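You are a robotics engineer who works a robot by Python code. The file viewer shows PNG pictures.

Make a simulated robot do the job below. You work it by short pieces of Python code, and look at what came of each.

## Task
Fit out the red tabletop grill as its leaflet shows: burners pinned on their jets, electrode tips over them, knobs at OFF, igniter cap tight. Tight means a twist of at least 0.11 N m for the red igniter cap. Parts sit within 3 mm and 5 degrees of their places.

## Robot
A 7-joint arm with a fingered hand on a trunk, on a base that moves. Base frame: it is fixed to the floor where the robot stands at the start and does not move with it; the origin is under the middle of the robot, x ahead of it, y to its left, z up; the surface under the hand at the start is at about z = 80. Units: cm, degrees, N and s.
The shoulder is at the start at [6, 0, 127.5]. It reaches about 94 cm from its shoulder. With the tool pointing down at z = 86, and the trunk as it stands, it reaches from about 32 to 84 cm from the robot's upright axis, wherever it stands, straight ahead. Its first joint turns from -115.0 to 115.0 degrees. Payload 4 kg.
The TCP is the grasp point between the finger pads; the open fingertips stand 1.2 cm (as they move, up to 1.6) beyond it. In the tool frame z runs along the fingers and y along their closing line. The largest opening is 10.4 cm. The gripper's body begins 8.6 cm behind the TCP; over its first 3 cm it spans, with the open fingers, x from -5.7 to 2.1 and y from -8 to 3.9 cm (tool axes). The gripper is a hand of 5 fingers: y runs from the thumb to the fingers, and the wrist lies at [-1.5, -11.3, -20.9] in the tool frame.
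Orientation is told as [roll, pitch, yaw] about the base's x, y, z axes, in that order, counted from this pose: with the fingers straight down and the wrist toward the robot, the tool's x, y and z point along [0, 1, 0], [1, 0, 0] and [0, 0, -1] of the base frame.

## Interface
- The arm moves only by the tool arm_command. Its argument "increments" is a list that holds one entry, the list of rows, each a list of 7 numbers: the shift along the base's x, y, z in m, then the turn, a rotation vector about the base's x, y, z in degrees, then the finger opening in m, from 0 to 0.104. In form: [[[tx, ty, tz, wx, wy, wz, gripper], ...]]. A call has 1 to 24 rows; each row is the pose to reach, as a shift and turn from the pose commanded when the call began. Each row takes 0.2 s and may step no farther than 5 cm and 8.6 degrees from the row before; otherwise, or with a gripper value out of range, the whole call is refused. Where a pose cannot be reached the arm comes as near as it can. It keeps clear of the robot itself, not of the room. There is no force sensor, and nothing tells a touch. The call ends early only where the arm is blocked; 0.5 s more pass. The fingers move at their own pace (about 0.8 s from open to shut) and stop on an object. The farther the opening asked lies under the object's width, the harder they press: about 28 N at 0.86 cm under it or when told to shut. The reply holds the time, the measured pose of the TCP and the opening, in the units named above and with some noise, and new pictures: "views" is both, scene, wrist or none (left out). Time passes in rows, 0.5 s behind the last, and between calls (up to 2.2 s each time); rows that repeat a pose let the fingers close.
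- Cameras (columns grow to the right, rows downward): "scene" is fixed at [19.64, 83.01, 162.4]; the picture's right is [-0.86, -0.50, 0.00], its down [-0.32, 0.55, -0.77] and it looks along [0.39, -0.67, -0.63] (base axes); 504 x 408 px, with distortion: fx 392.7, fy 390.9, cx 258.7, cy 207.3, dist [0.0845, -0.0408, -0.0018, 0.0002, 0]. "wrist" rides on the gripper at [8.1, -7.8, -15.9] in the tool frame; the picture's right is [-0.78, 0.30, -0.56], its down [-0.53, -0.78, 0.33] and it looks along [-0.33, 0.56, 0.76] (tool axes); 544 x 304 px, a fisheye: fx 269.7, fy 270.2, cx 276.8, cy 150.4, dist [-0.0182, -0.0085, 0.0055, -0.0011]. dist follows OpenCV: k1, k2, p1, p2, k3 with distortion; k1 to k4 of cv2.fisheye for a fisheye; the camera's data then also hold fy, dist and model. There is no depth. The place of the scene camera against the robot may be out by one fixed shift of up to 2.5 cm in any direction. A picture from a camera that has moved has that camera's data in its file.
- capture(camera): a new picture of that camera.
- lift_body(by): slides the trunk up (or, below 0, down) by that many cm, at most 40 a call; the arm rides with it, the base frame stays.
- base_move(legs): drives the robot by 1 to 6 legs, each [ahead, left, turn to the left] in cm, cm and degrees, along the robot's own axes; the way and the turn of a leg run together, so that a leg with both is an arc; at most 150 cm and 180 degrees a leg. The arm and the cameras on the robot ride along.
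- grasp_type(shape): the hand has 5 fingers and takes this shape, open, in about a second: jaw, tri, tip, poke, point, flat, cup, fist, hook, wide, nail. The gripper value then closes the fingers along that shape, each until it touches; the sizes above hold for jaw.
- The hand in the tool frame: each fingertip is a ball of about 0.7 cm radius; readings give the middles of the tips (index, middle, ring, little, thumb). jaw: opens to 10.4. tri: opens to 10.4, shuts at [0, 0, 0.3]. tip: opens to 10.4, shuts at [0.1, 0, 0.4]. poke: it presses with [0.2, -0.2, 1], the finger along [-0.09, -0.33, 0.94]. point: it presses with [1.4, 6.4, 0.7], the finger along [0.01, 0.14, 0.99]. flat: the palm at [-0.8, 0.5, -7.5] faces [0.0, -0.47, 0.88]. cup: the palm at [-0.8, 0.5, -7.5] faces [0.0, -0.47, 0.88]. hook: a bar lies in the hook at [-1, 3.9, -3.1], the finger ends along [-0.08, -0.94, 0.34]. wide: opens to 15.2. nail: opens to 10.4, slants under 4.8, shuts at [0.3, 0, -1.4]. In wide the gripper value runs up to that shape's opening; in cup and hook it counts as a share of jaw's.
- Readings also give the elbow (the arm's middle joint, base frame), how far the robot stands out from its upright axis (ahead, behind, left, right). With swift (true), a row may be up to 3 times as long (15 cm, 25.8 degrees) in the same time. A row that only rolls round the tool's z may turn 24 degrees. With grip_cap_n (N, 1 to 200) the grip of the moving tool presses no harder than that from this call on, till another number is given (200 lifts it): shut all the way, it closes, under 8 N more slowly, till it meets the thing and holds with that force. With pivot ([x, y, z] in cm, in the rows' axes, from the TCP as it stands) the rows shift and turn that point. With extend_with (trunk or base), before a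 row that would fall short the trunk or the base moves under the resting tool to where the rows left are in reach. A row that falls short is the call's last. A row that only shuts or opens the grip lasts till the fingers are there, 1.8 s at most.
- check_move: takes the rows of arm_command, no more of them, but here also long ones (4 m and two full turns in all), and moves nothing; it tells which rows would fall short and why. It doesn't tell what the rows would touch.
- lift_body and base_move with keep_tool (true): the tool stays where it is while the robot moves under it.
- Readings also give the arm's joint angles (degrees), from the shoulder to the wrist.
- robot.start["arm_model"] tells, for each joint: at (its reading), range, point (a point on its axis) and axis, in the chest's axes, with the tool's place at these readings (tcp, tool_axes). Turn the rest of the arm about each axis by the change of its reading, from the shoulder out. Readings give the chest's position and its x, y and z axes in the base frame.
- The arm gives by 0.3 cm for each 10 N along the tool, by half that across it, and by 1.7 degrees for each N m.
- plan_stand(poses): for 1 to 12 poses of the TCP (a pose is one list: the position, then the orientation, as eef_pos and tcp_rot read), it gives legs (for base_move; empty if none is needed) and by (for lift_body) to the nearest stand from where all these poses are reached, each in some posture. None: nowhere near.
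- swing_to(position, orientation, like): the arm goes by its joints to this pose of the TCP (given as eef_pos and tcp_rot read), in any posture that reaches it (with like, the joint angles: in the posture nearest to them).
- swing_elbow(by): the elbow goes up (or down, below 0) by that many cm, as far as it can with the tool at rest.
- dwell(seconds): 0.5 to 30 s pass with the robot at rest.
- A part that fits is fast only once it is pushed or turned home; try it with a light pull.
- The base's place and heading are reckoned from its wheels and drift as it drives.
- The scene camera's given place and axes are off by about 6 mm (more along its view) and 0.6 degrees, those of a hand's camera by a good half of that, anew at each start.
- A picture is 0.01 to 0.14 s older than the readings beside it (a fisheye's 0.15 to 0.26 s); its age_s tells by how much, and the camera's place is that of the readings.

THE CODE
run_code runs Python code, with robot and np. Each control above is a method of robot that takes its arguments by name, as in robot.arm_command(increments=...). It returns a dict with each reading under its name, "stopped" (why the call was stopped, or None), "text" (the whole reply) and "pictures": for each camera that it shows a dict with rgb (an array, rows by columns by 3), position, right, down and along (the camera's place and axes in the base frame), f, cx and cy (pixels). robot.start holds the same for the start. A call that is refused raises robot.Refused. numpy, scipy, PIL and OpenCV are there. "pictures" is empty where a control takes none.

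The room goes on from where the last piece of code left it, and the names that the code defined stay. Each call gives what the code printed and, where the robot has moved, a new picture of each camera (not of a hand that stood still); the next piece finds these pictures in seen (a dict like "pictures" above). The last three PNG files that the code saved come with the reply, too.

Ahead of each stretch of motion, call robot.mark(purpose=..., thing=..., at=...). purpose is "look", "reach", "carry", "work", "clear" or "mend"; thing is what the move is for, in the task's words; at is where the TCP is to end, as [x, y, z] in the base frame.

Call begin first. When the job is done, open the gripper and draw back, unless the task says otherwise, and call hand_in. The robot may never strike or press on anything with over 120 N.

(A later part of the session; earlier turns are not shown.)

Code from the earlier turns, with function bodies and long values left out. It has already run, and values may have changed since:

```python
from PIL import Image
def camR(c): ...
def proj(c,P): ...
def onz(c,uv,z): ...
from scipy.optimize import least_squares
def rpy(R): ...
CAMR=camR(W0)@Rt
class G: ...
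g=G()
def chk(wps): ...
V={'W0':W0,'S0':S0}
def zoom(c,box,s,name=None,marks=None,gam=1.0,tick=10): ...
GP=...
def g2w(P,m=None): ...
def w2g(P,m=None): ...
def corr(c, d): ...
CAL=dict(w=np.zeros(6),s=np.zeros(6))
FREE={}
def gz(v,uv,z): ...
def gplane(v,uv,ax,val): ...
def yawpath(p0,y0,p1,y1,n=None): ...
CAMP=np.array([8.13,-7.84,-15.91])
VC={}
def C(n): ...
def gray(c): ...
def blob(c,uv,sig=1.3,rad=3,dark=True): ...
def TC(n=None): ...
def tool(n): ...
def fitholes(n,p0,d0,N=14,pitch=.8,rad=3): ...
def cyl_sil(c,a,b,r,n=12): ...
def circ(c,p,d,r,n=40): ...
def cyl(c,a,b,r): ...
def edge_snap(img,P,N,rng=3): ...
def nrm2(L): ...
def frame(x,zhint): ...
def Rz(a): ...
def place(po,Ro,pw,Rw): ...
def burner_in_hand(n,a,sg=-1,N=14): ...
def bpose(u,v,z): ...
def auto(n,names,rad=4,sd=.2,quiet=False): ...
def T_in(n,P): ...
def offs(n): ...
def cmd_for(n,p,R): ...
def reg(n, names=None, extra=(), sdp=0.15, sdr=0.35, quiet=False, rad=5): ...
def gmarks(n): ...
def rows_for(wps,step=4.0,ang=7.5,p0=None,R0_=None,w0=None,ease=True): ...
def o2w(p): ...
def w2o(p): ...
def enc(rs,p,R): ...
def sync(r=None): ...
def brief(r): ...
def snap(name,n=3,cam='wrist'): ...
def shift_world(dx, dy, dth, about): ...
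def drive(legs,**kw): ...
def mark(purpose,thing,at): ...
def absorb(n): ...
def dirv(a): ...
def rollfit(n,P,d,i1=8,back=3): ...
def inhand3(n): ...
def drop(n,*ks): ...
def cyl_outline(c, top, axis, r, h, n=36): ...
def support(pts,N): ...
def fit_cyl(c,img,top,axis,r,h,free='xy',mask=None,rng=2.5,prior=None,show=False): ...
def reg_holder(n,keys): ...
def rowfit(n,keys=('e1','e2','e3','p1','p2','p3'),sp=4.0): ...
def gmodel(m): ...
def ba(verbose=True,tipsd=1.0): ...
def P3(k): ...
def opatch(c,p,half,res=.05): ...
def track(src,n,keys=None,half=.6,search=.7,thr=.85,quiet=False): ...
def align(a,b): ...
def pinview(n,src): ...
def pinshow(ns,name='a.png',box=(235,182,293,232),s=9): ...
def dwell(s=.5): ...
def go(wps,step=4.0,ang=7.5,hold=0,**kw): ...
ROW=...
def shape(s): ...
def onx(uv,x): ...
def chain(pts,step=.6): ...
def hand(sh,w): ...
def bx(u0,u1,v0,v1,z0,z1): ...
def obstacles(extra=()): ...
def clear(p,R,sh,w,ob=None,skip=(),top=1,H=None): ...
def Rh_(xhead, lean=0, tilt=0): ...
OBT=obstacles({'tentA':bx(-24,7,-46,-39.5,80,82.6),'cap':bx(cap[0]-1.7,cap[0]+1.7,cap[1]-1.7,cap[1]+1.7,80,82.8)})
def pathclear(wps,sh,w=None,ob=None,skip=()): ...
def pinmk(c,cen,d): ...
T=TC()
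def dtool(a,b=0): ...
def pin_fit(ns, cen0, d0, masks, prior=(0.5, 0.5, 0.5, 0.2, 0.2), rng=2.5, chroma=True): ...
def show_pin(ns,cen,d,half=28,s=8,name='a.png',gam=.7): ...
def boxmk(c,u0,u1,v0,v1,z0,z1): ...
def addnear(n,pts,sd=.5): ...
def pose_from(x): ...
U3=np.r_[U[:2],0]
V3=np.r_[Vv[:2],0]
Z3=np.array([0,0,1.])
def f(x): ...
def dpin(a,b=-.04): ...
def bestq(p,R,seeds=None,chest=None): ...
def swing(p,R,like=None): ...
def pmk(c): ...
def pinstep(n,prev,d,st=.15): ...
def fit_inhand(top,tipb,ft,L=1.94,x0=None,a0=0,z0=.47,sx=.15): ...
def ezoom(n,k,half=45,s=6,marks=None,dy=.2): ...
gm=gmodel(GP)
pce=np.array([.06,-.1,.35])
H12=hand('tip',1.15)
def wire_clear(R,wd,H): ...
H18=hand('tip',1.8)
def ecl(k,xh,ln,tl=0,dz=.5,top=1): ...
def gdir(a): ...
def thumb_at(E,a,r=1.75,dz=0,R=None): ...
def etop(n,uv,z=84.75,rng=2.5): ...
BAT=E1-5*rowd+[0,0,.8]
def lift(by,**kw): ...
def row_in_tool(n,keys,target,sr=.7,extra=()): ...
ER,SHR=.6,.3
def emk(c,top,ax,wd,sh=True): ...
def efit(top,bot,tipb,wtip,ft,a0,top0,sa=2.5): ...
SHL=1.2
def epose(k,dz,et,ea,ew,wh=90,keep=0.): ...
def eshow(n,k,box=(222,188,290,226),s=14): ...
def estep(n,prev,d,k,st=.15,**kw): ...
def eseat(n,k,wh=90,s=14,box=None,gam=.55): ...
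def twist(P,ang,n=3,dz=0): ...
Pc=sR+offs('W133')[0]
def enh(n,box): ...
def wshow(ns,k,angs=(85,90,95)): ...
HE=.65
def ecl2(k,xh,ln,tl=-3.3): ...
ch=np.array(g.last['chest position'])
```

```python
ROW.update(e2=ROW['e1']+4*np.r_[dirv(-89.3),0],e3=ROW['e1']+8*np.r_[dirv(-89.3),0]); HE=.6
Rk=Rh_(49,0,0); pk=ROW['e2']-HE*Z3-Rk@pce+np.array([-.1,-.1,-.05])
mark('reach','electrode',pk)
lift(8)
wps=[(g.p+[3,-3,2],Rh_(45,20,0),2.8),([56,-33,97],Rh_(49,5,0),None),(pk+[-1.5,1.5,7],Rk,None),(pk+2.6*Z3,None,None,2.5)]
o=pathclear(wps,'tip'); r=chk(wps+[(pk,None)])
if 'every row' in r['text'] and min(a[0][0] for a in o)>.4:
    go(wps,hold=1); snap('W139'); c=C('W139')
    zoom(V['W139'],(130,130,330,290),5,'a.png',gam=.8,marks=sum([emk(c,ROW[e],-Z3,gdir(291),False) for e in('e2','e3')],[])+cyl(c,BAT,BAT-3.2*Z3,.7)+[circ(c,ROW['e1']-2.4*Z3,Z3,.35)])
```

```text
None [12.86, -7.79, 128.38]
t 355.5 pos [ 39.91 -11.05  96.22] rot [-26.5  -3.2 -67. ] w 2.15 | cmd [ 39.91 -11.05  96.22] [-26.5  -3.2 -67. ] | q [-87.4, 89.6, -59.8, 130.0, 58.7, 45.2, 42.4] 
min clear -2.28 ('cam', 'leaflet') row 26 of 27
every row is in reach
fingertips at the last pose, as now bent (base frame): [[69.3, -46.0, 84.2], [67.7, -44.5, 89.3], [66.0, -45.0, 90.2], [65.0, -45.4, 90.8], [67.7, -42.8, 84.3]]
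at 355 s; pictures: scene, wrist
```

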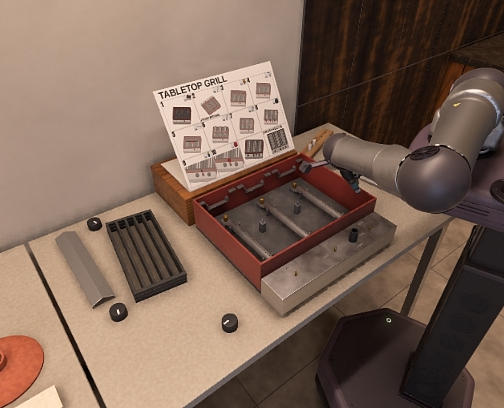

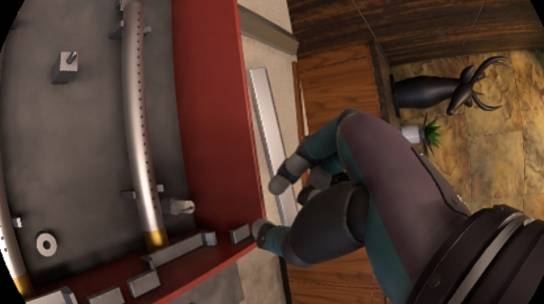

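```python
for k in('lfBL','lfBR','lfTL','lfTR'): print(k,w2g(FREE[k]).round(1))
for xh,ln in((49,0),(45,0),(52,-5)):
    R=Rh_(xh,ln,0); p=ROW['e2']-HE*Z3-R@pce; print(xh,ln,w2g(p+R@CAMP).round(1),w2g(p+R@(CAMP-CAMR[2]*1.7)).round(1))
snap('S140',cam='scene',n=6); p,R=g.p,g.R; c=C('S140'); cc=p+R@(CAMP-CAMR[2]*1.7); u=proj(c,cc)
zoom(V['S140'],(u[0]-35,u[1]-30,u[0]+35,u[1]+30),14,'a.png',gam=.7,marks=[circ(c,cc,cc-c['position'],2.3),proj(c,p+R@CAMP)]);
```

```text
lfBL [20.9 19.6 91.6]
lfBR [ 20.4 -22.4  91.7]
lfTL [ 35.9  19.4 117.8]
lfTR [ 35.8 -22.6 117.8]
49 0 [ 27.1 -26.1 100.4] [ 26.7 -25.1 101.7]
45 0 [ 27.8 -26.1 100.4] [ 27.6 -25.  101.7]
52 -5 [ 25.6 -27.3 101.1] [ 25.1 -26.4 102.4]
at 355 s; pictures: a.png
```

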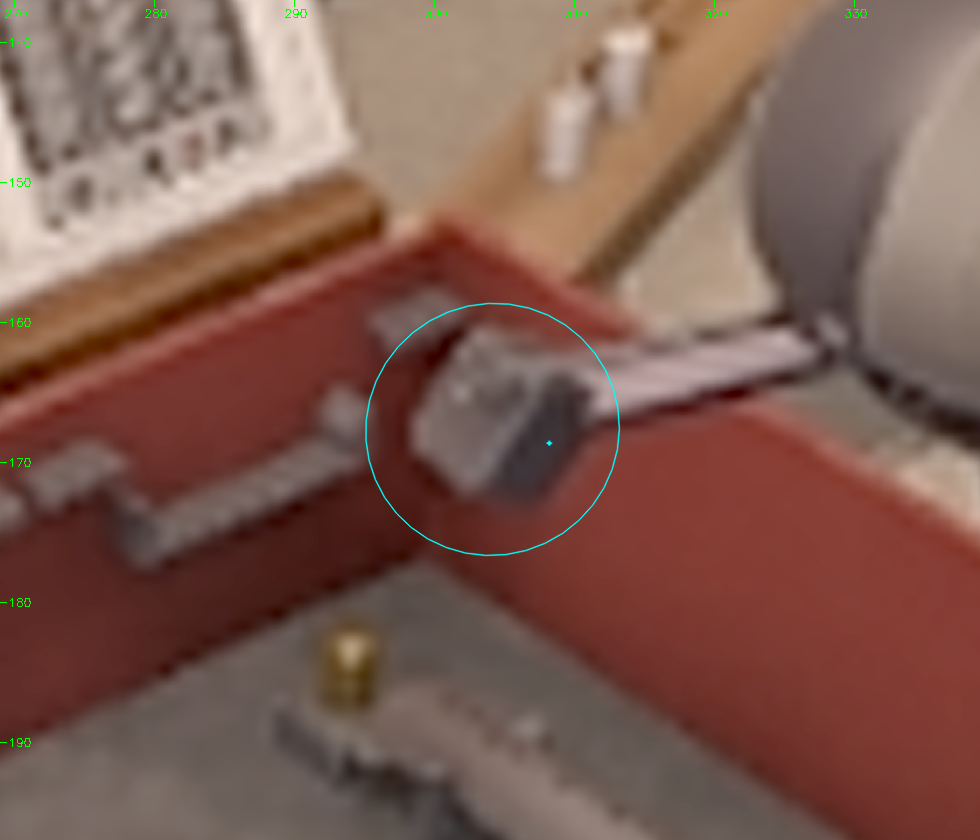

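```python
LK=-4; Rk=Rh_(51,LK,0); pk=ROW['e2']-HE*Z3-Rk@pce+np.array([-.1,-.1,-.05])
wps=[(g.p+[3,-3,2],Rh_(45,20,0),2.8),([55,-35,97],Rh_(50,0,0),None),(pk+[-2.5,-1,7],Rk,None),(pk+2.6*Z3,None,None,2.5)]
rs=rows_for(wps); print([w2g(p+R@(CAMP-CAMR[2]*1.3)).round(0).tolist() for p,R,w in rs[-9:]])
r=chk(wps+[(pk,None)])
if 'every row' in r['text']:
    go(wps,hold=1); snap('W139'); c=C('W139')
    zoom(V['W139'],(130,130,330,290),5,'a.png',gam=.8,marks=sum([emk(c,ROW[e],-Z3,gdir(291),False) for e in('e2','e3')],[])+cyl(c,BAT,BAT-3.2*Z3,.7)+[circ(c,ROW['e1']-2.4*Z3,Z3,.35)])
```

```text
[[13.0, -23.0, 113.0], [16.0, -24.0, 112.0], [18.0, -26.0, 111.0], [21.0, -27.0, 110.0], [24.0, -28.0, 109.0], [24.0, -28.0, 107.0], [25.0, -27.0, 106.0], [25.0, -26.0, 105.0], [26.0, -26.0, 105.0]]
every row is in reach
fingertips at the last pose, as now bent (base frame): [[69.4, -46.0, 84.2], [67.4, -44.7, 89.2], [65.7, -45.3, 90.0], [64.6, -45.8, 90.5], [67.6, -42.8, 84.3]]
t 360.1 pos [ 68.45 -44.44  87.15] rot [  3.8   0.  -60.9] w 2.66 | cmd [ 68.52 -44.46  87.07] [  4.    0.  -60.8] | q [-4.2, 96.5, -62.7, 79.0, 118.1, 29.4, -34.3]
at 360 s; pictures: scene, wrist, a.png
```

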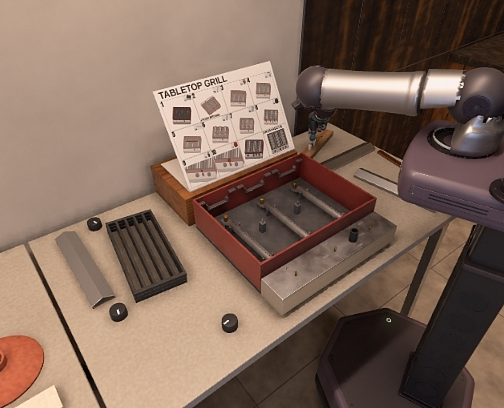

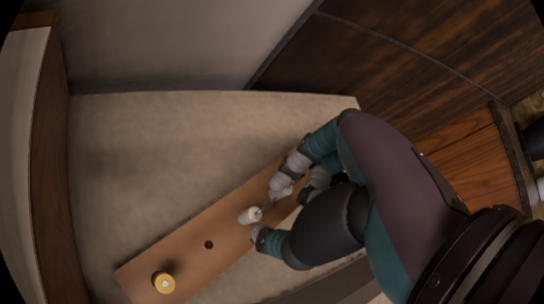

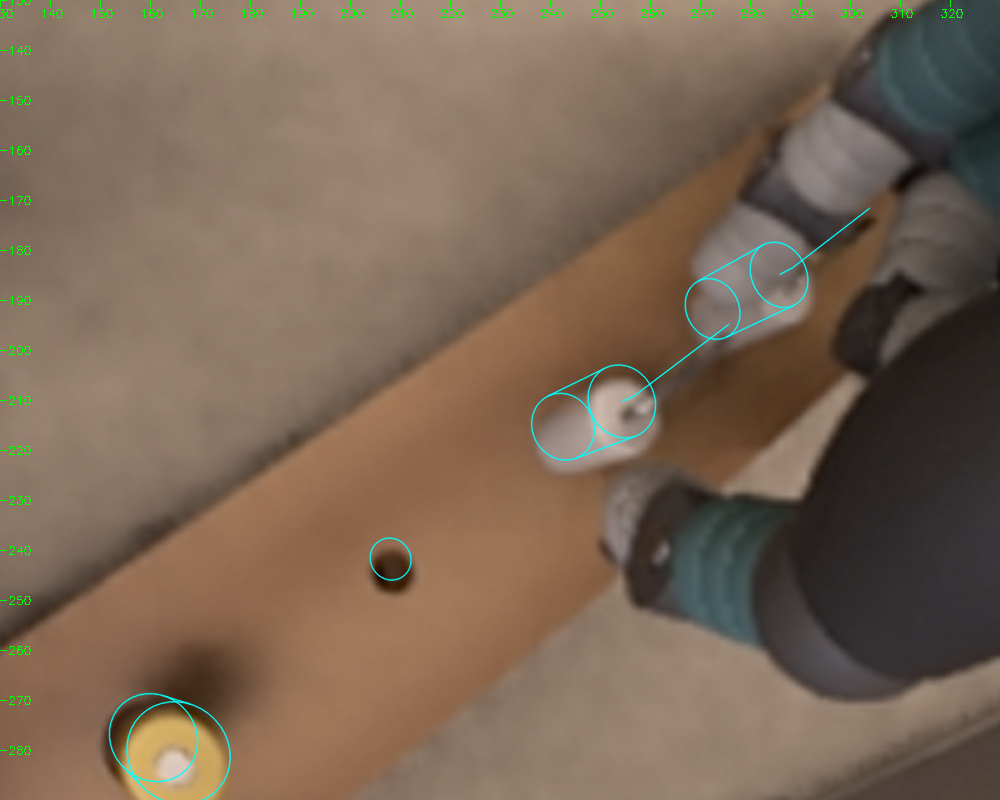

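```python
def row_in_tool(n,keys,target,sr=.7,extra=(),tops={}):
    c=corr(V[n],CAL['w']); ob=[]
    for k in keys:
        t0=onz(c,tops[k],ROW[k][2]) if k in tops else ROW[k]
        t,a,E_,rms=fit_cyl(c,V[n]['rgb'],t0,[0,0,-1],ER,2.4,rng=2); ob.append(proj(c,t))
    PP=[ROW[k] for k in keys]+[e[0] for e in extra]; ob2=np.array(ob+[e[1] for e in extra])
    P=lambda x:np.array([Rz(x[3])@(q-ROW[target])+ROW[target]+x[:3] for q in PP])
    r=least_squares(lambda x:np.r_[(proj(c,P(x))-ob2).ravel()/.4,x[2]/.12,x[3]/sr],np.zeros(4)); R=camR(V[n]).T@CAMR; p=V[n]['position']-R@CAMP
    t=onz(c,ob[keys.index(target)],ROW[target][2]+r.x[2]); print(n,np.round(ob,1),'row shift',r.x.round(2),'res',(r.fun*.4).round(1),'top in tool',((t-p)@R).round(2)); return (t-p)@R,r.x
h1=ROW['e1']-2.4*Z3; BAT=ROW['e1']-5*np.r_[dirv(-89.3),0]+[0,0,.8]
hb,_=blob(V['W139'],(208.3,244.3),2.5,3,True); print(hb)
t,x=row_in_tool('W139',['e2'],'e2',extra=[(h1,hb),(BAT+.1*Z3,(164.6,283.3))],tops={'e2':(255,212.6)})
axt=Rk.T@(-Z3); want=pce-HE*axt+[-.02,0,0]; d_=g.R@(t-want); print(want,d_)
go([(g.p+d_*[1,1,0]+[0,0,-1.0],None,2.8,1),(g.p+d_,None,2.7,.6)],hold=1); snap('W140'); print(np.array(g.last['fingertips'])[[0,4]])
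wdt=Rk.T@gdir(291); c=C('W140')
zoom(V['W140'],(140,160,330,304),5.5,'a.png',gam=.7,marks=emk(T,want,axt,wdt,False));
```

```text
[208.21  244.906]
W139 [[255.3 213.4]] row shift [-0.24  0.17  0.1  -0.73] res [-0.2  0.2 -0.1 -0.2  0.2  0.1  0.3 -0.4] top in tool [-0.05 -0.21  2.43]
[ 0.082 -0.1   -0.249] [-0.005  0.121 -2.678]
t 361.8 pos [ 68.71 -44.59  84.55] rot [  4.2   0.1 -60.9] w 2.66 | cmd [ 68.52 -44.34  84.4 ] [  4.    0.  -60.8] | q [-3.1, 99.2, -61.4, 76.2, 120.9, 27.8, -35.3] 
[[-0.02  2.04  0.3 ]
 [-0.05 -2.26  0.33]]
at 362 s; pictures: scene, wrist, a.png
```

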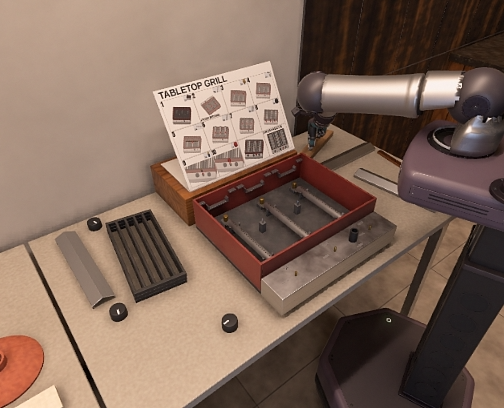

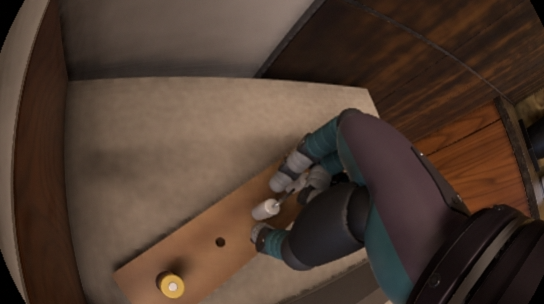

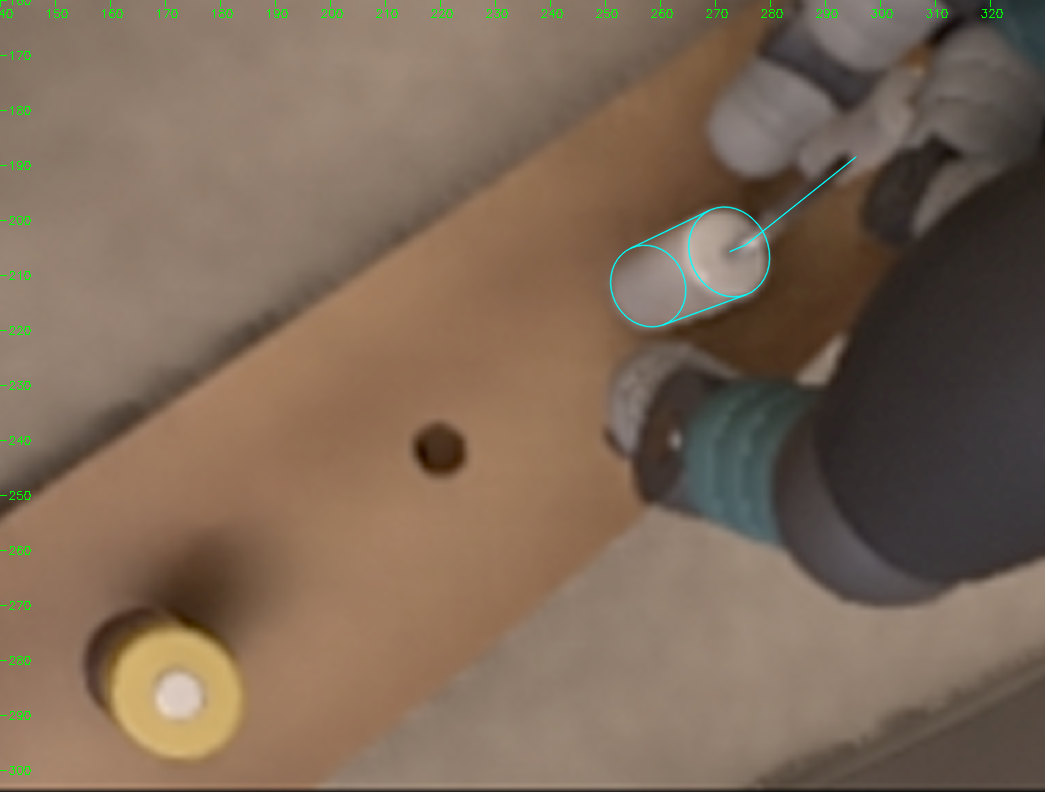

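```python
hb,_=blob(V['W140'],(220,241.8),2.5,3,True); print(hb)
t,x=row_in_tool('W140',['e2'],'e2',extra=[(h1,hb),(BAT+.1*Z3,(172.6,286.2))],tops={'e2':(272.5,205.8)})
q=t+(.35-t[2])/axt[2]*axt; print('axis at pinch depth',q)
if abs(q[0]-.05)<.08:
    go([(None,None,0)],grip_cap_n=3.5); snap('W141'); print(np.array(g.last['fingertips'])[[0,4]])
    mark('carry','electrode',g2w(gm['sockM'])+1.8*Z3)
    go([(g.p+1.4*Z3,None,None,.45),(g.p+3.2*Z3,None,None,1.)],hold=1); snap('W142'); print(np.array(g.last['fingertips'])[[0,4]])
    Image.fromarray(np.vstack([zoom(V[n],(240,183,305,223),14,gam=.65,marks=emk(T,t,axt,wdt)) for n in('W141','W142')])).save('a.png')
```

```text
[219.987 242.751]
W140 [[272.6 206.4]] row shift [-0.18  0.03 -0.07 -0.71] res [ 0.   0.2 -0.  -0.6 -0.   0.3 -0.2 -0.4] top in tool [ 0.03 -0.12 -0.18]
axis at pinch depth [-0.009 -0.116  0.35 ]
t 363.3 pos [ 68.71 -44.59  84.54] rot [  4.2   0.1 -60.9] w 0.99 | cmd [ 68.52 -44.34  84.4 ] [  4.    0.  -60.8] | q [-3.1, 99.2, -61.4, 76.2, 120.9, 27.8, -35.3] 
[[ 0.14  1.31  0.39]
 [-0.04 -1.14  0.32]]
t 365.2 pos [ 68.66 -44.26  87.59] rot [  4.2   0.1 -60.9] w 0.97 | cmd [ 68.52 -44.34  87.6 ] [  4.    0.  -60.8] | q [-4.5, 96.1, -63.0, 79.6, 118.5, 30.0, -34.5] 
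[[ 0.14  1.31  0.39]
 [-0.01 -0.99  0.25]]
at 365 s; pictures: scene, wrist, a.png
```

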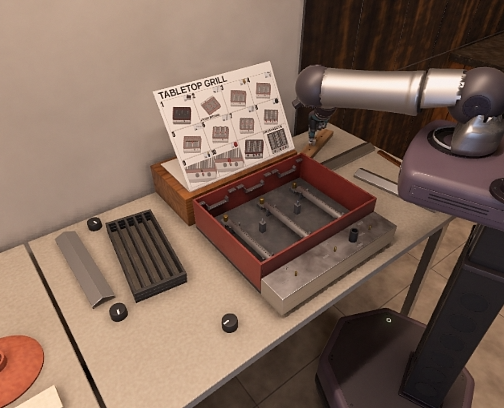

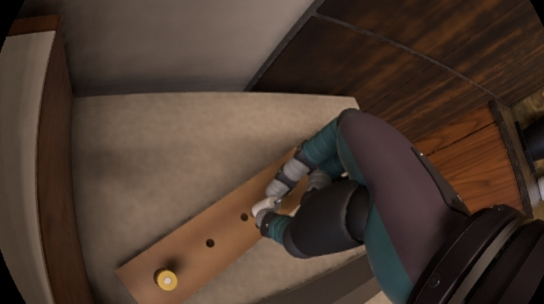

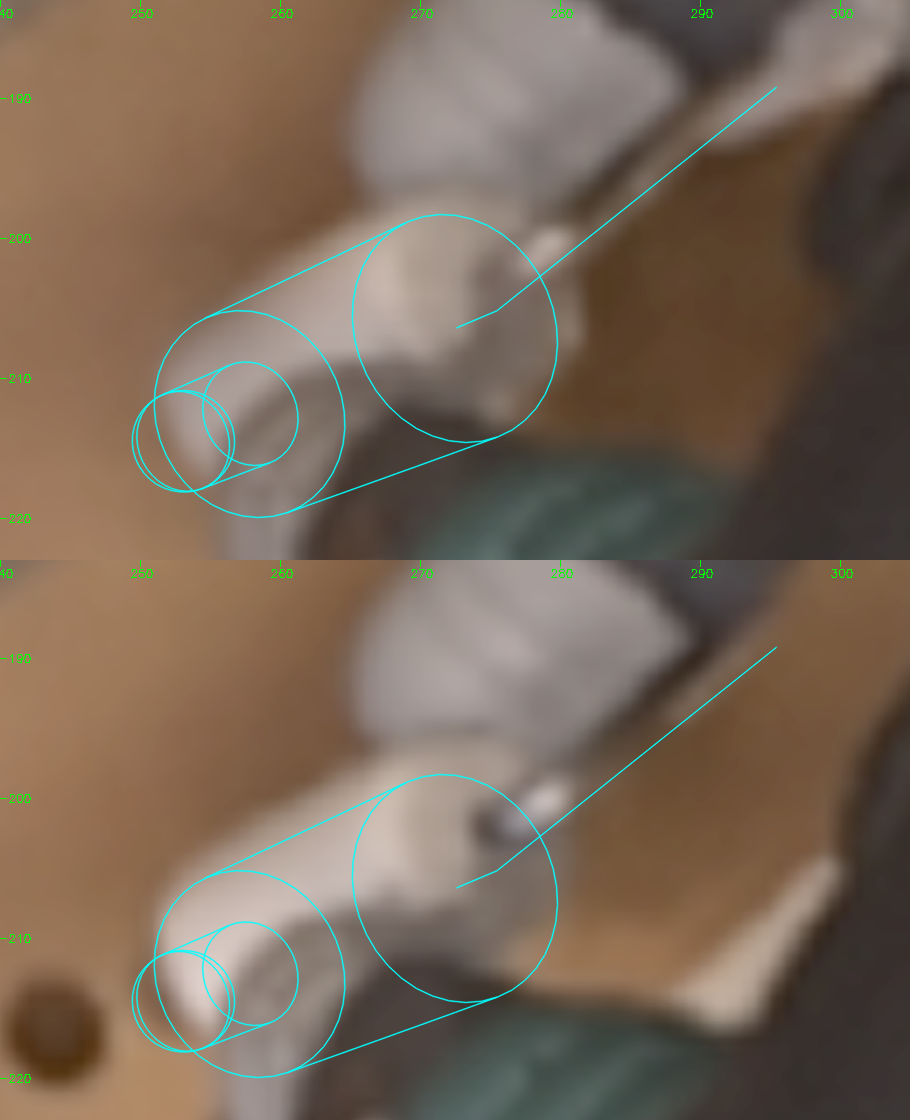

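```python
def efit2(top,bot,wtip,ft,a0,top0,w0,sa=4,sb=.4):
    m=(ft[0]+ft[4])/2
    def un_(x):
        ax=dpin(x[3],x[4]); e1=np.cross([0,1,0],ax); e1/=np.linalg.norm(e1); e2=np.cross(ax,e1); w=np.radians(x[5]); return x[:3],ax,e1*np.cos(w)-e2*np.sin(w)
    def f(x):
        t,ax,wd=un_(x); q=t+((m-t)@ax)*ax; e1=np.cross([0,1,0],ax); e1/=np.linalg.norm(e1)
        return np.r_[(proj(T,t)-top)/.4,(proj(T,t+2.4*ax)-bot)/sb,(proj(T,t-.42*ax+2.25*wd)-wtip)/.8,(q[1]-m[1])/.07,((q-m)@e1)/.1,((t-top0)@ax)/.08,(x[3]-a0)/sa]
    r=least_squares(f,np.r_[top0,a0,0,w0]); print(r.x.round(2),r.fun.round(1)); return un_(r.x)
ft=np.array(g.last['fingertips'])
et,ea,ew=efit2((273.6,202.8),(258,211.8),(295.5,185.8),ft,-4,t,-120)
zoom(V['W142'],(240,180,305,223),15,'a.png',gam=.65,marks=emk(T,et,ea,ew))
sM=g2w(gm['sockM']); p,R=epose('M',SHL+1.6,et,ea,ew,wh=84); print(rpy(R),np.degrees(np.arctan2(R[1,0],R[0,0]))-GP['psi'])
for wh in(78,84,90):
  for dz in(1.2,.5,0): pp,RR=epose('M',dz,et,ea,ew,wh=wh); print(wh,dz,clear(pp+RR@[0,.25,0],RR,'tip',1.15,OBT,top=3))
```

```text
[   0.04    0.19   -0.16   -4.13   -0.1  -120.1 ] [-0.  -0.2  0.2 -0.2 -0.6  0.4 -0.3 -0.6 -0.2 -0. ]
[ 4.131 -5.584 92.265] -155.50126566251265
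78 1.2 [(('index', 'tlFM'), 0.96), (('index', 'burnM'), 1.15), (('index', 'tpFM1'), 1.3)]
78 0.5 [(('index', 'burnM'), 0.73), (('index', 'tlFM'), 0.83), (('index', 'tpFM1'), 1.38)]
78 0 [(('index', 'burnM'), 0.44), (('index', 'tlFM'), 0.8), (('thumb', 'sockM'), 1.11)]
84 1.2 [(('index', 'tlFM'), 0.78), (('index', 'tpFM1'), 1.15), (('index', 'burnM'), 1.19)]
84 0.5 [(('index', 'tlFM'), 0.62), (('index', 'burnM'), 0.78), (('index', 'tpFM1'), 1.21)]
84 0 [(('index', 'burnM'), 0.5), (('index', 'tlFM'), 0.56), (('thumb', 'sockM'), 1.1)]
90 1.2 [(('index', 'tlFM'), 0.61), (('index', 'tpFM1'), 1.01), (('index', 'burnM'), 1.25)]
90 0.5 [(('index', 'tlFM'), 0.41), (('index', 'burnM'), 0.86), (('index', 'tpFM1'), 1.04)]
90 0 [(('index', 'tlFM'), 0.34), (('index', 'burnM'), 0.58), (('index', 'tpFM1'), 1.1)]
at 365 s; pictures: a.png
```

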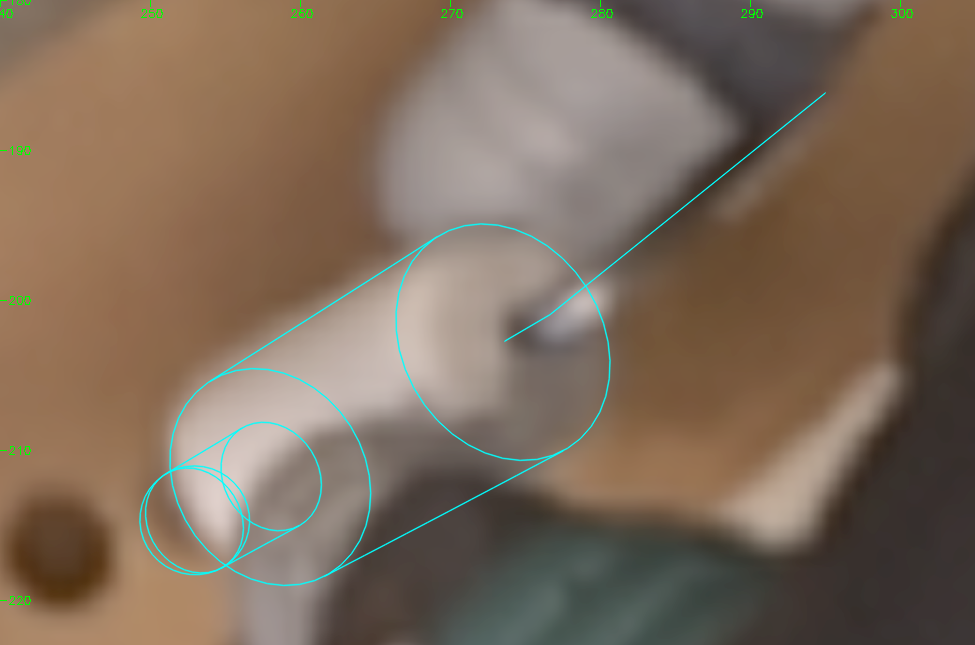

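```python
pM,RM=epose('M',SHL+1.6,et,ea,ew); pM=pM+[.1,-.1,-.1]
wps=[([65.5,-45,93.5],Rh_(58,-4,0),None,3),([59,-34,98],Rh_(105,0,0),None),([53,-15,98],Rh_(170,-4,-3),None),(pM+7*Z3+2*U3,RM,None),(pM+2*Z3+.3*U3,None,None,2.5),(pM,None,None,1.5)]
o=pathclear(wps,'tip',1.15); print([(float(round(a[0][0],1)),a[0][2]) for a in o if a[0][0]<2.5])
r=chk(wps+[(pM-2.8*Z3,None)])
```

```text
min clear 1.12 ('index', 'tpFM1') row 48 of 49
[(1.9, 'glFM1'), (1.3, 'tpFM1'), (1.2, 'tpFM1'), (1.1, 'tpFM1')]
every row is in reach
fingertips at the last pose, as now bent (base frame): [[44.4, 2.8, 86.2], [46.0, 0.8, 91.7], [47.8, 0.7, 92.3], [48.9, 0.7, 92.8], [44.8, 0.5, 86.0]]
at 365 s; pictures: scene, wrist
```

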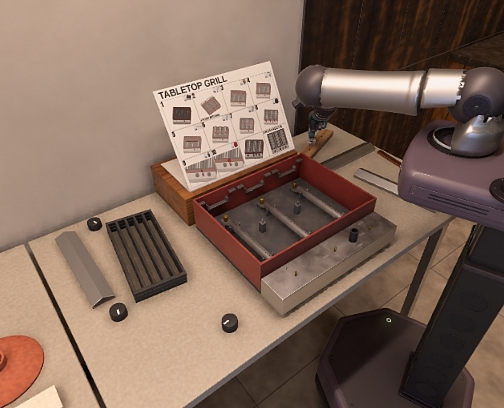

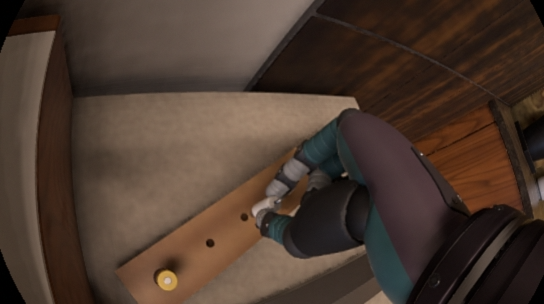

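```python
go(wps,hold=1); snap('W143',n=5); print(np.array(g.last['fingertips'])[[0,4]],g.last['elbow'])
zoom(V['W143'],(0,0,544,304),2,'b.png',gam=.7,marks=gmarks('W143'),tick=0)
Image.fromarray(np.vstack([zoom(V['W143'],(228,182,305,236),11,gam=.6,marks=m) for m in(None,emk(T,et,ea,ew)+[circ(C('W143'),sM,Z3,r_) for r_ in(.35,.9)])])).save('a.png')
```

```text
t 369.0 pos [ 54.94 -21.41  98.21] rot [ 3.3 -1.6 36.3] w 0.97 | cmd [ 55.   -21.33  98.  ] [ 3.1 -1.5 36.4] | q [-16.6, 85.8, -68.9, 115.4, 119.6, 99.9, -137.0] 
t 372.6 pos [44.57  1.41 89.34] rot [ 4.2 -5.5 98.3] w 0.97 | cmd [44.58  1.47 89.12] [ 4.1 -5.6 98.3] | q [-48.5, 93.5, -53.5, 116.7, 112.7, 102.6, -172.7] 
[[ 0.14  1.31  0.39]
 [-0.01 -0.99  0.25]] [41.99, 17.87, 126.34]
at 373 s; pictures: scene, wrist, b.png, a.png
```

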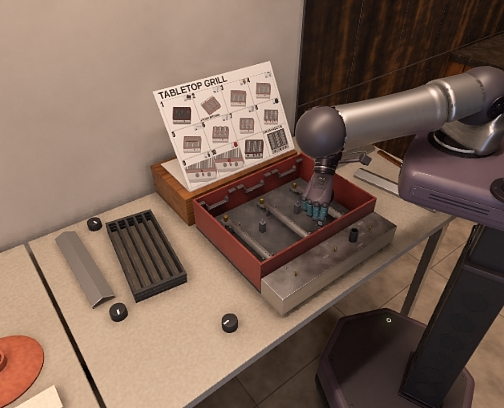

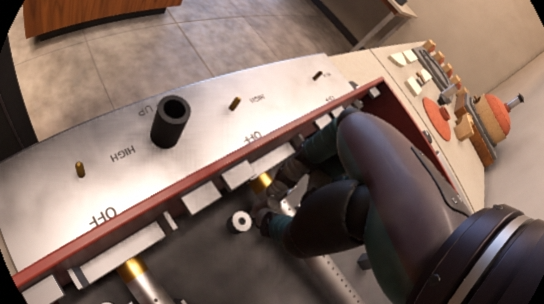

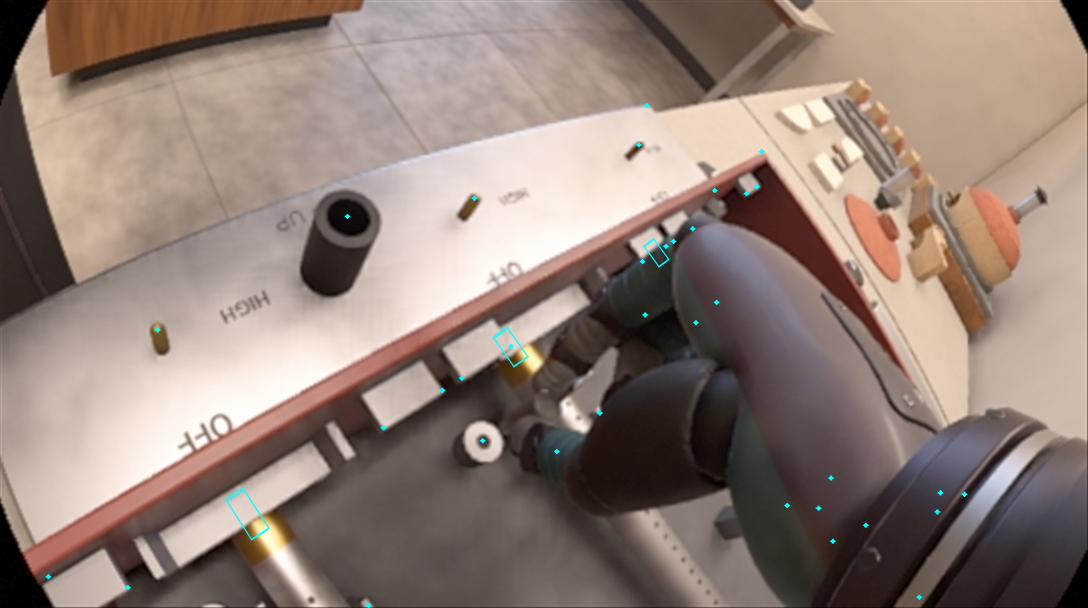

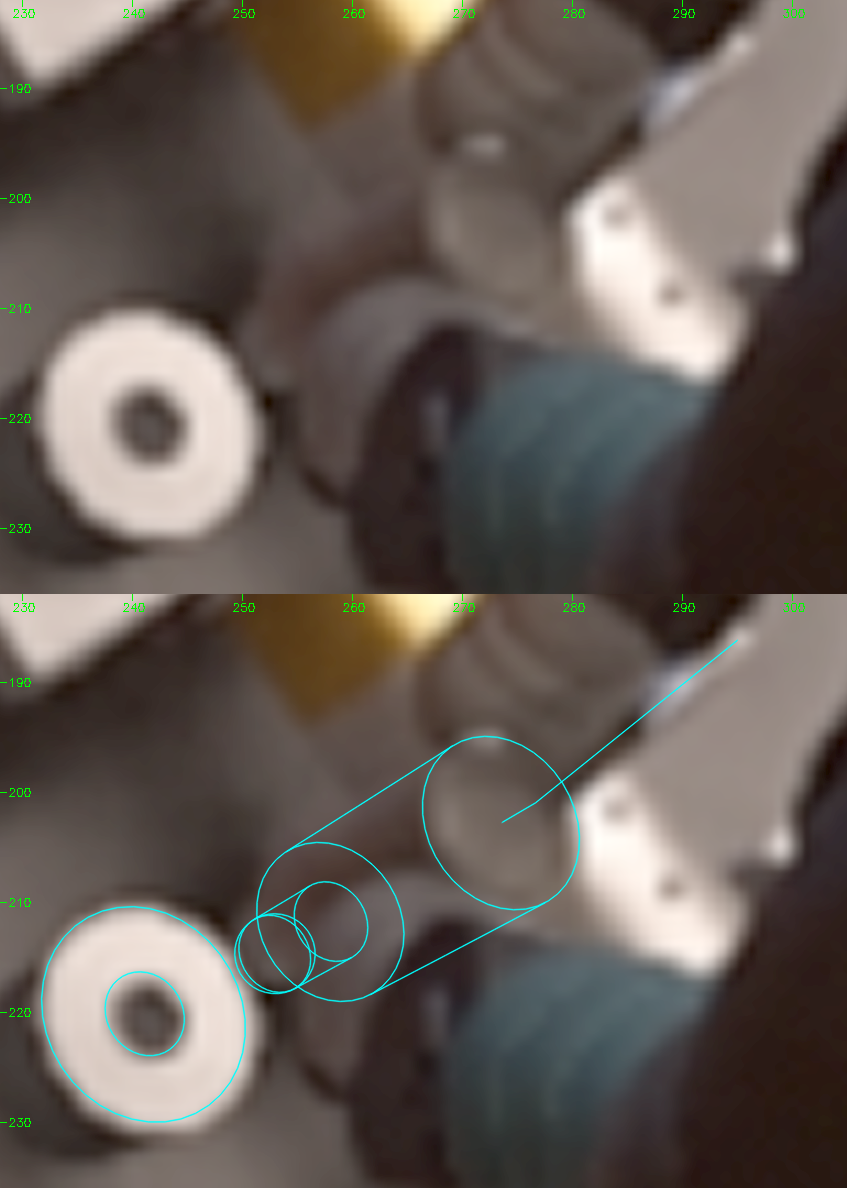

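```python
zoom(V['W143'],(10,150,250,304),4.6,'b.png',gam=.8,marks=gmarks('W143'))
auto('W143',['sockM'],rad=3); addnear('W143',[(191.8,214.3),(221.8,195.3),(231.2,189.6),(63.5,294.3),(173.8,108.3,.5)]); reg('W143')
pM,RM=epose('M',SHL+.35,et,ea,ew); p_,R_=cmd_for('W143',pM,RM)
go([(p_,R_,None,.7)],hold=1); snap('W144',n=5); VC['W144']=VC['W143'].copy(); print(np.array(g.last['fingertips'])[[0,4]])
track('W143','W144'); reg('W144'); p,R=tool('W144'); print('tip',w2g(p+R@(et+(2.4+SHL)*ea))-gm['sockM'])
def eshow(n,k,box=(232,183,302,232),s=11):
    Image.fromarray(np.vstack([zoom(V[n],box,s,gam=.55,marks=m) for m in(None,emk(T,et,ea,ew)+[circ(C(n),g2w(gm['sock'+k]),Z3,r_) for r_ in(.35,.9)])])).save('a.png')
eshow('W144','M')
```

```text
W143 {'sockM': ([0.6, 0.5], 103)}
W143 reg [-0.01 -0.01  0.06  0.04 -0.11 -0.02] res {'sockM': [-0.0, 0.0], 'gFR1': [0.2, -0.0], 'gFR0': [-0.3, 0.2], 'gFM3': [-0.0, -0.3], 'gFR2': [0.1, 0.0], 'tube': [0.1, -0.1]} offs [ 0.03 -0.17 -0.23] [ 0.09 -0.03 -0.1 ]
t 374.5 pos [44.57  1.42 87.82] rot [ 4.2 -5.5 98.3] w 0.97 | cmd [44.51  1.4  87.74] [ 4.1 -5.7 98.2] | q [-48.4, 95.4, -52.5, 115.4, 114.4, 102.2, -172.8] 
[[ 0.14  1.31  0.39]
 [-0.01 -0.99  0.25]]
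tracked {'gFR1': 0.99, 'gFR0': 1.0, 'gFM3': 0.99, 'tube': 0.97}
W144 reg [-0.02 -0.03  0.07  0.04 -0.04  0.06] res {'gFR1': [0.2, -0.1], 'gFR0': [-0.3, 0.3], 'gFM3': [-0.1, -0.2], 'tube': [0.1, -0.0]} offs [-0.02 -0.22 -0.13] [ 0.14 -0.1  -0.19]
tip [0.019 0.056 0.251]
at 375 s; pictures: scene, wrist, b.png, a.png
```

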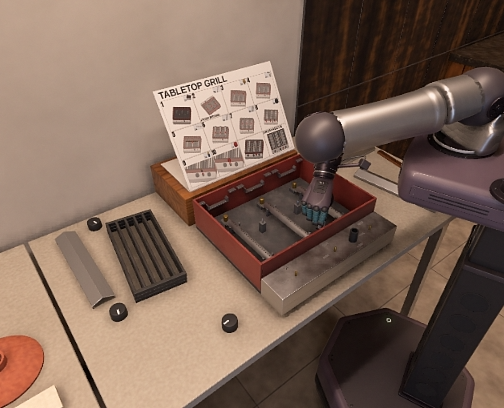

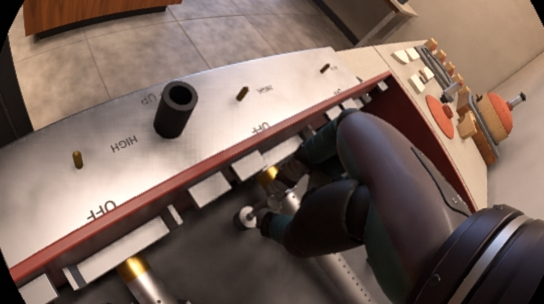

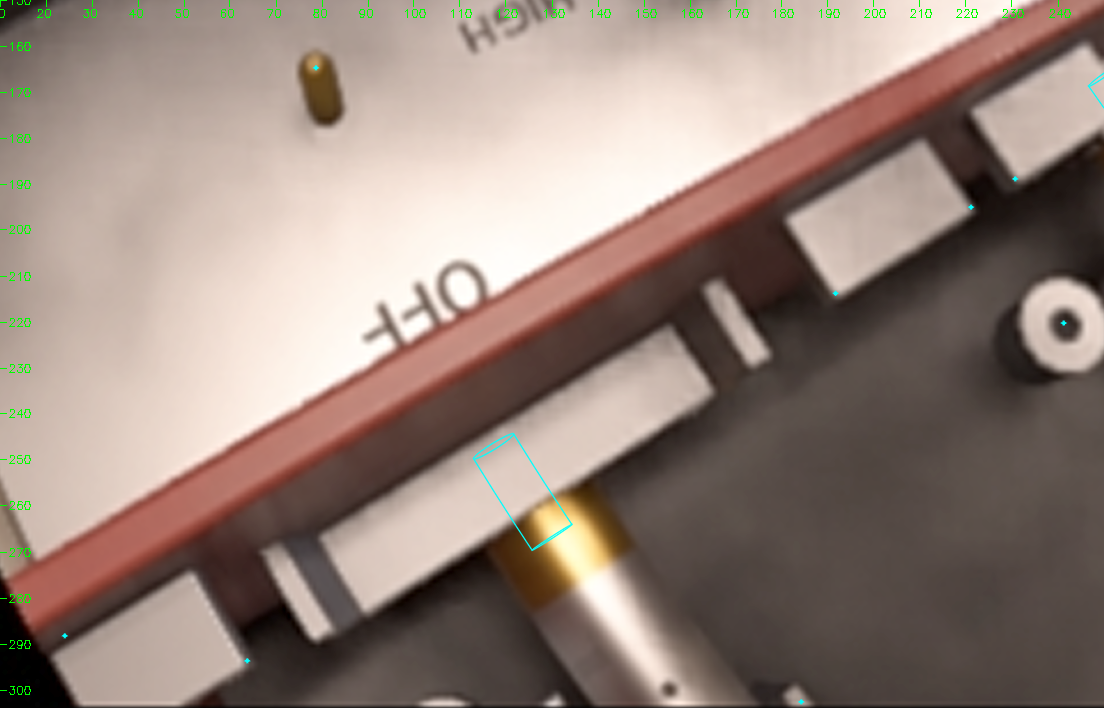

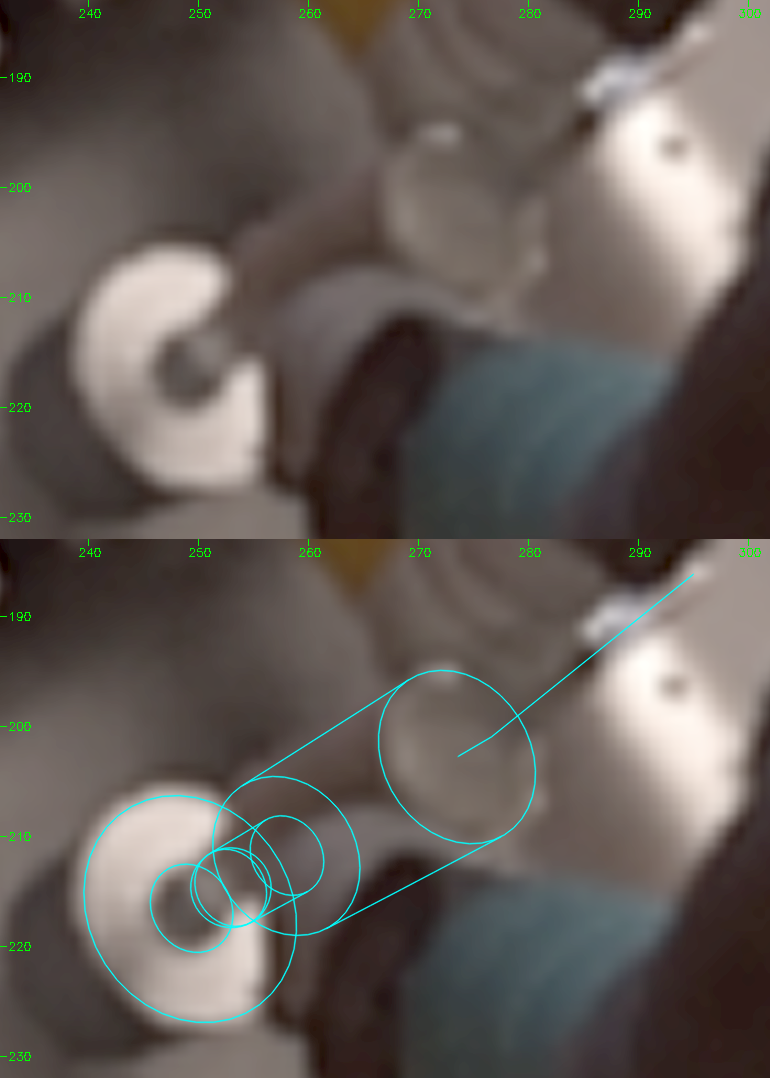

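```python
import inspect
estep('W145','W144',-.04*V3-.5*Z3,'M',.2)
```

```text
t 375.6 pos [44.55  1.27 87.48] rot [ 4.3 -5.5 98.3] w 0.97 | cmd [44.49  1.37 87.24] [ 4.1 -5.7 98.2] | q [-48.5, 96.0, -52.7, 115.2, 114.8, 102.6, -172.7] 
[[0.14, 1.31, 0.39], [-0.01, -0.99, 0.25]]
W145 reg [-0.01  0.05  0.07 -0.06 -0.02  0.01] res {'gFR1': [0.2, -0.0], 'gFR0': [-0.3, 0.2], 'gFM3': [-0.0, -0.2], 'tube': [0.1, 0.0]} offs [-0.02 -0.19 -0.24] [ 0.07 -0.09 -0.14]
tip [ 0.033  0.003 -0.137]
at 376 s; pictures: scene, wrist, a.png
```

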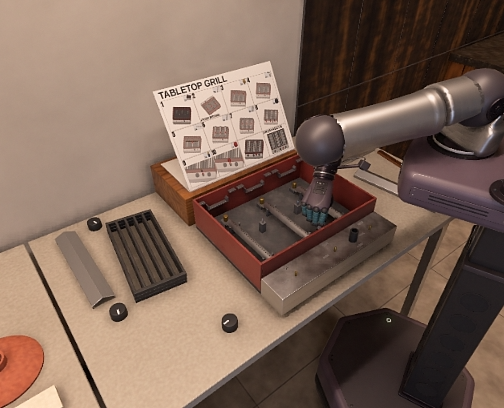

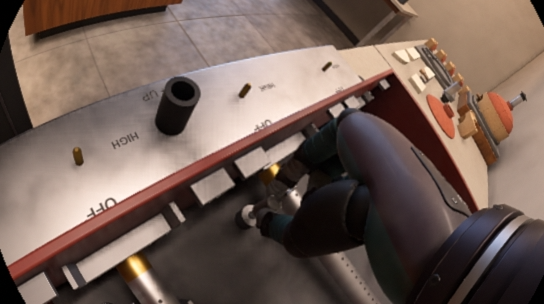

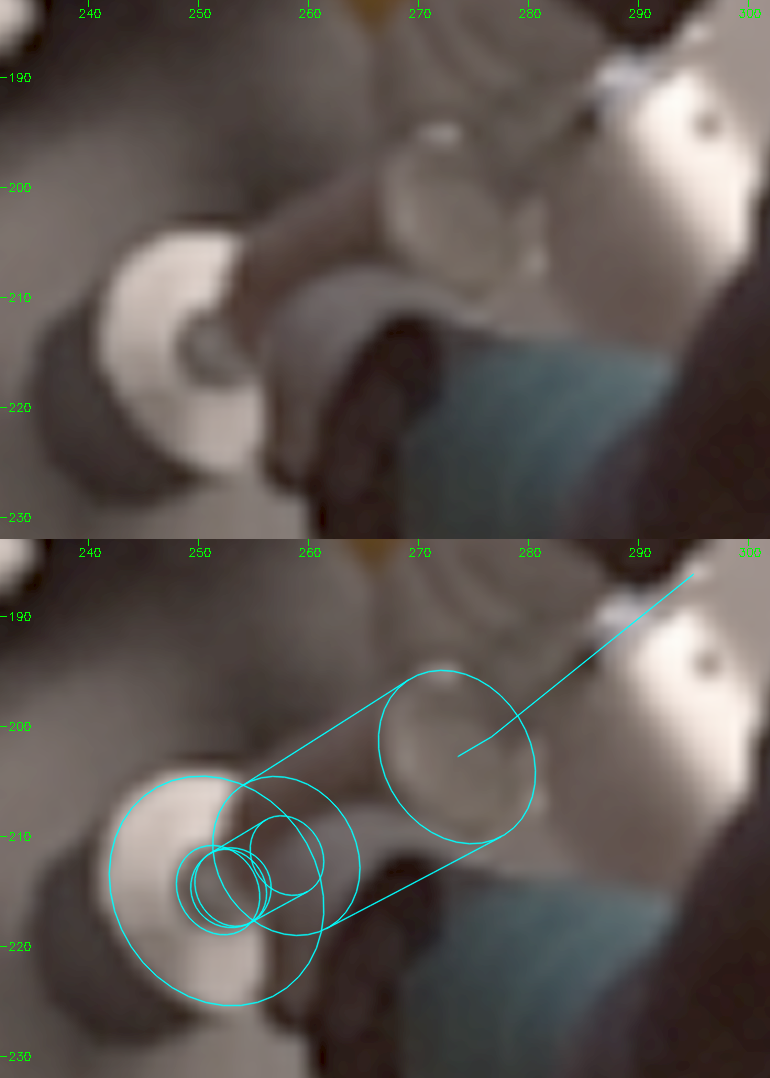

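```python
print(offs('W144'),offs('W143'))
estep('W146','W145',-.55*Z3,'M',.2)
```

```text
(array([-0.015, -0.216, -0.128]), array([[ 1.   ,  0.003, -0.002],
       [-0.003,  1.   , -0.002],
       [ 0.002,  0.002,  1.   ]])) (array([ 0.028, -0.168, -0.227]), array([[ 1.   ,  0.002, -0.001],
       [-0.002,  1.   , -0.002],
       [ 0.001,  0.002,  1.   ]]))
t 376.9 pos [44.56  1.38 86.85] rot [ 4.2 -5.5 98.3] w 0.97 | cmd [44.49  1.37 86.69] [ 4.1 -5.7 98.2] | q [-48.3, 96.4, -52.0, 114.7, 115.4, 102.1, -172.8] 
[[0.14, 1.31, 0.39], [-0.01, -0.99, 0.25]]
W146 reg [ 0.03 -0.02  0.08  0.05  0.01  0.03] res {'gFR1': [0.3, -0.0], 'gFR0': [-0.3, 0.2], 'gFM3': [-0.1, -0.2], 'tube': [0.1, -0.0]} offs [ 0.04 -0.22 -0.21] [ 0.04 -0.05 -0.19]
tip [-0.031  0.01  -0.718]
at 377 s; pictures: scene, wrist, a.png
```

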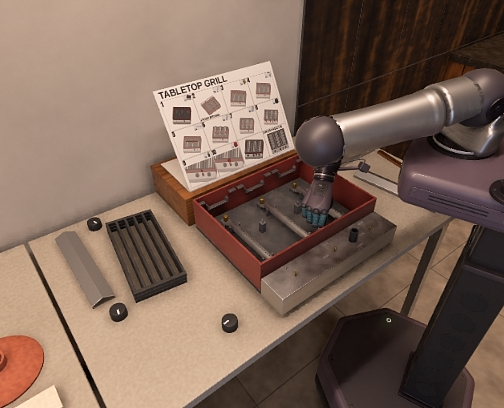

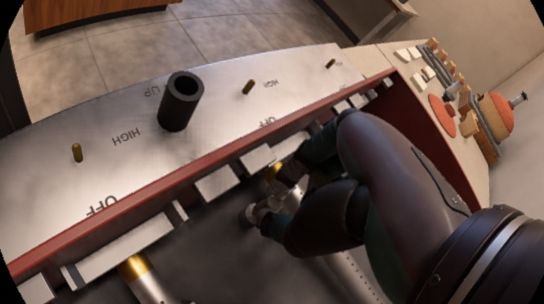

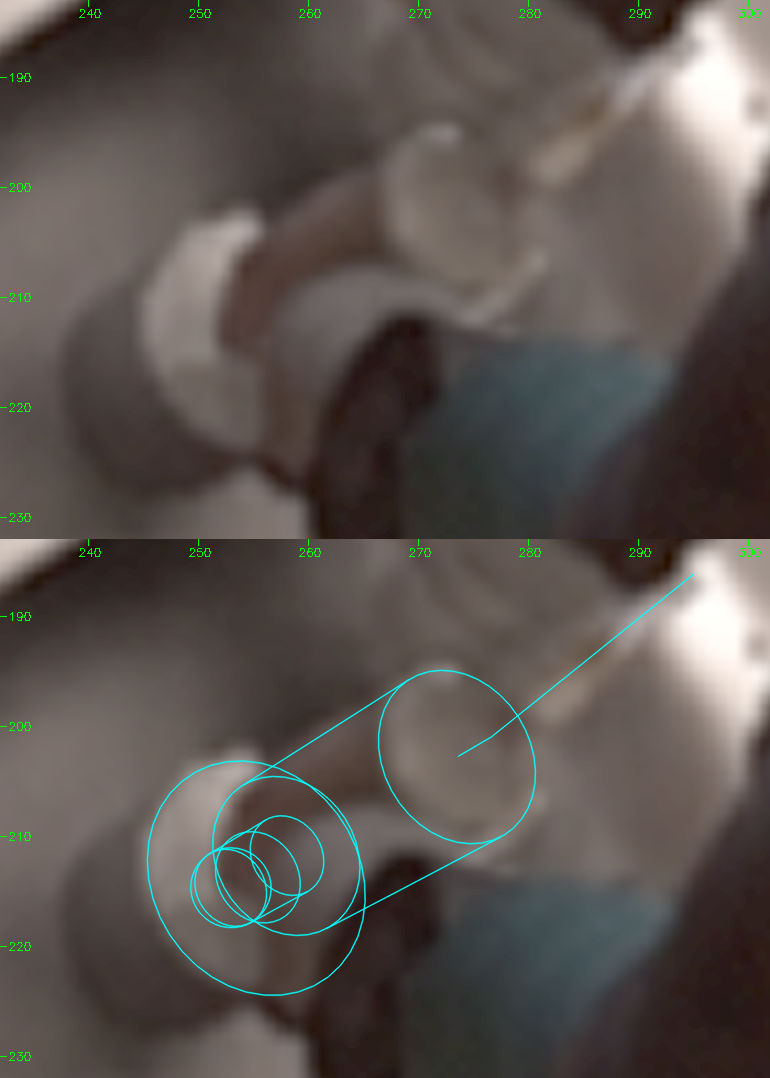

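```python
mark('work','electrode',g.p-.9*Z3)
estep('W147','W146',-.45*Z3,'M',.2,grip_cap_n=6)
```

```text
t 378.0 pos [44.45  1.21 86.44] rot [ 4.2 -5.5 98.3] w 0.93 | cmd [44.49  1.37 86.24] [ 4.1 -5.7 98.2] | q [-48.5, 97.2, -52.0, 114.4, 116.0, 102.4, -172.7] 
[[0.08, 1.19, 0.42], [0.05, -1.09, 0.32]]
W147 reg [ 0.08  0.05  0.06 -0.05  0.07  0.12] res {'gFR1': [0.3, -0.0], 'gFR0': [-0.3, 0.2], 'gFM3': [-0.1, -0.0], 'tube': [0.1, -0.1]} offs [ 0.05 -0.15 -0.24] [ 0.16  0.03 -0.2 ]
tip [-0.011 -0.069 -1.134]
at 378 s; pictures: scene, wrist, a.png
```

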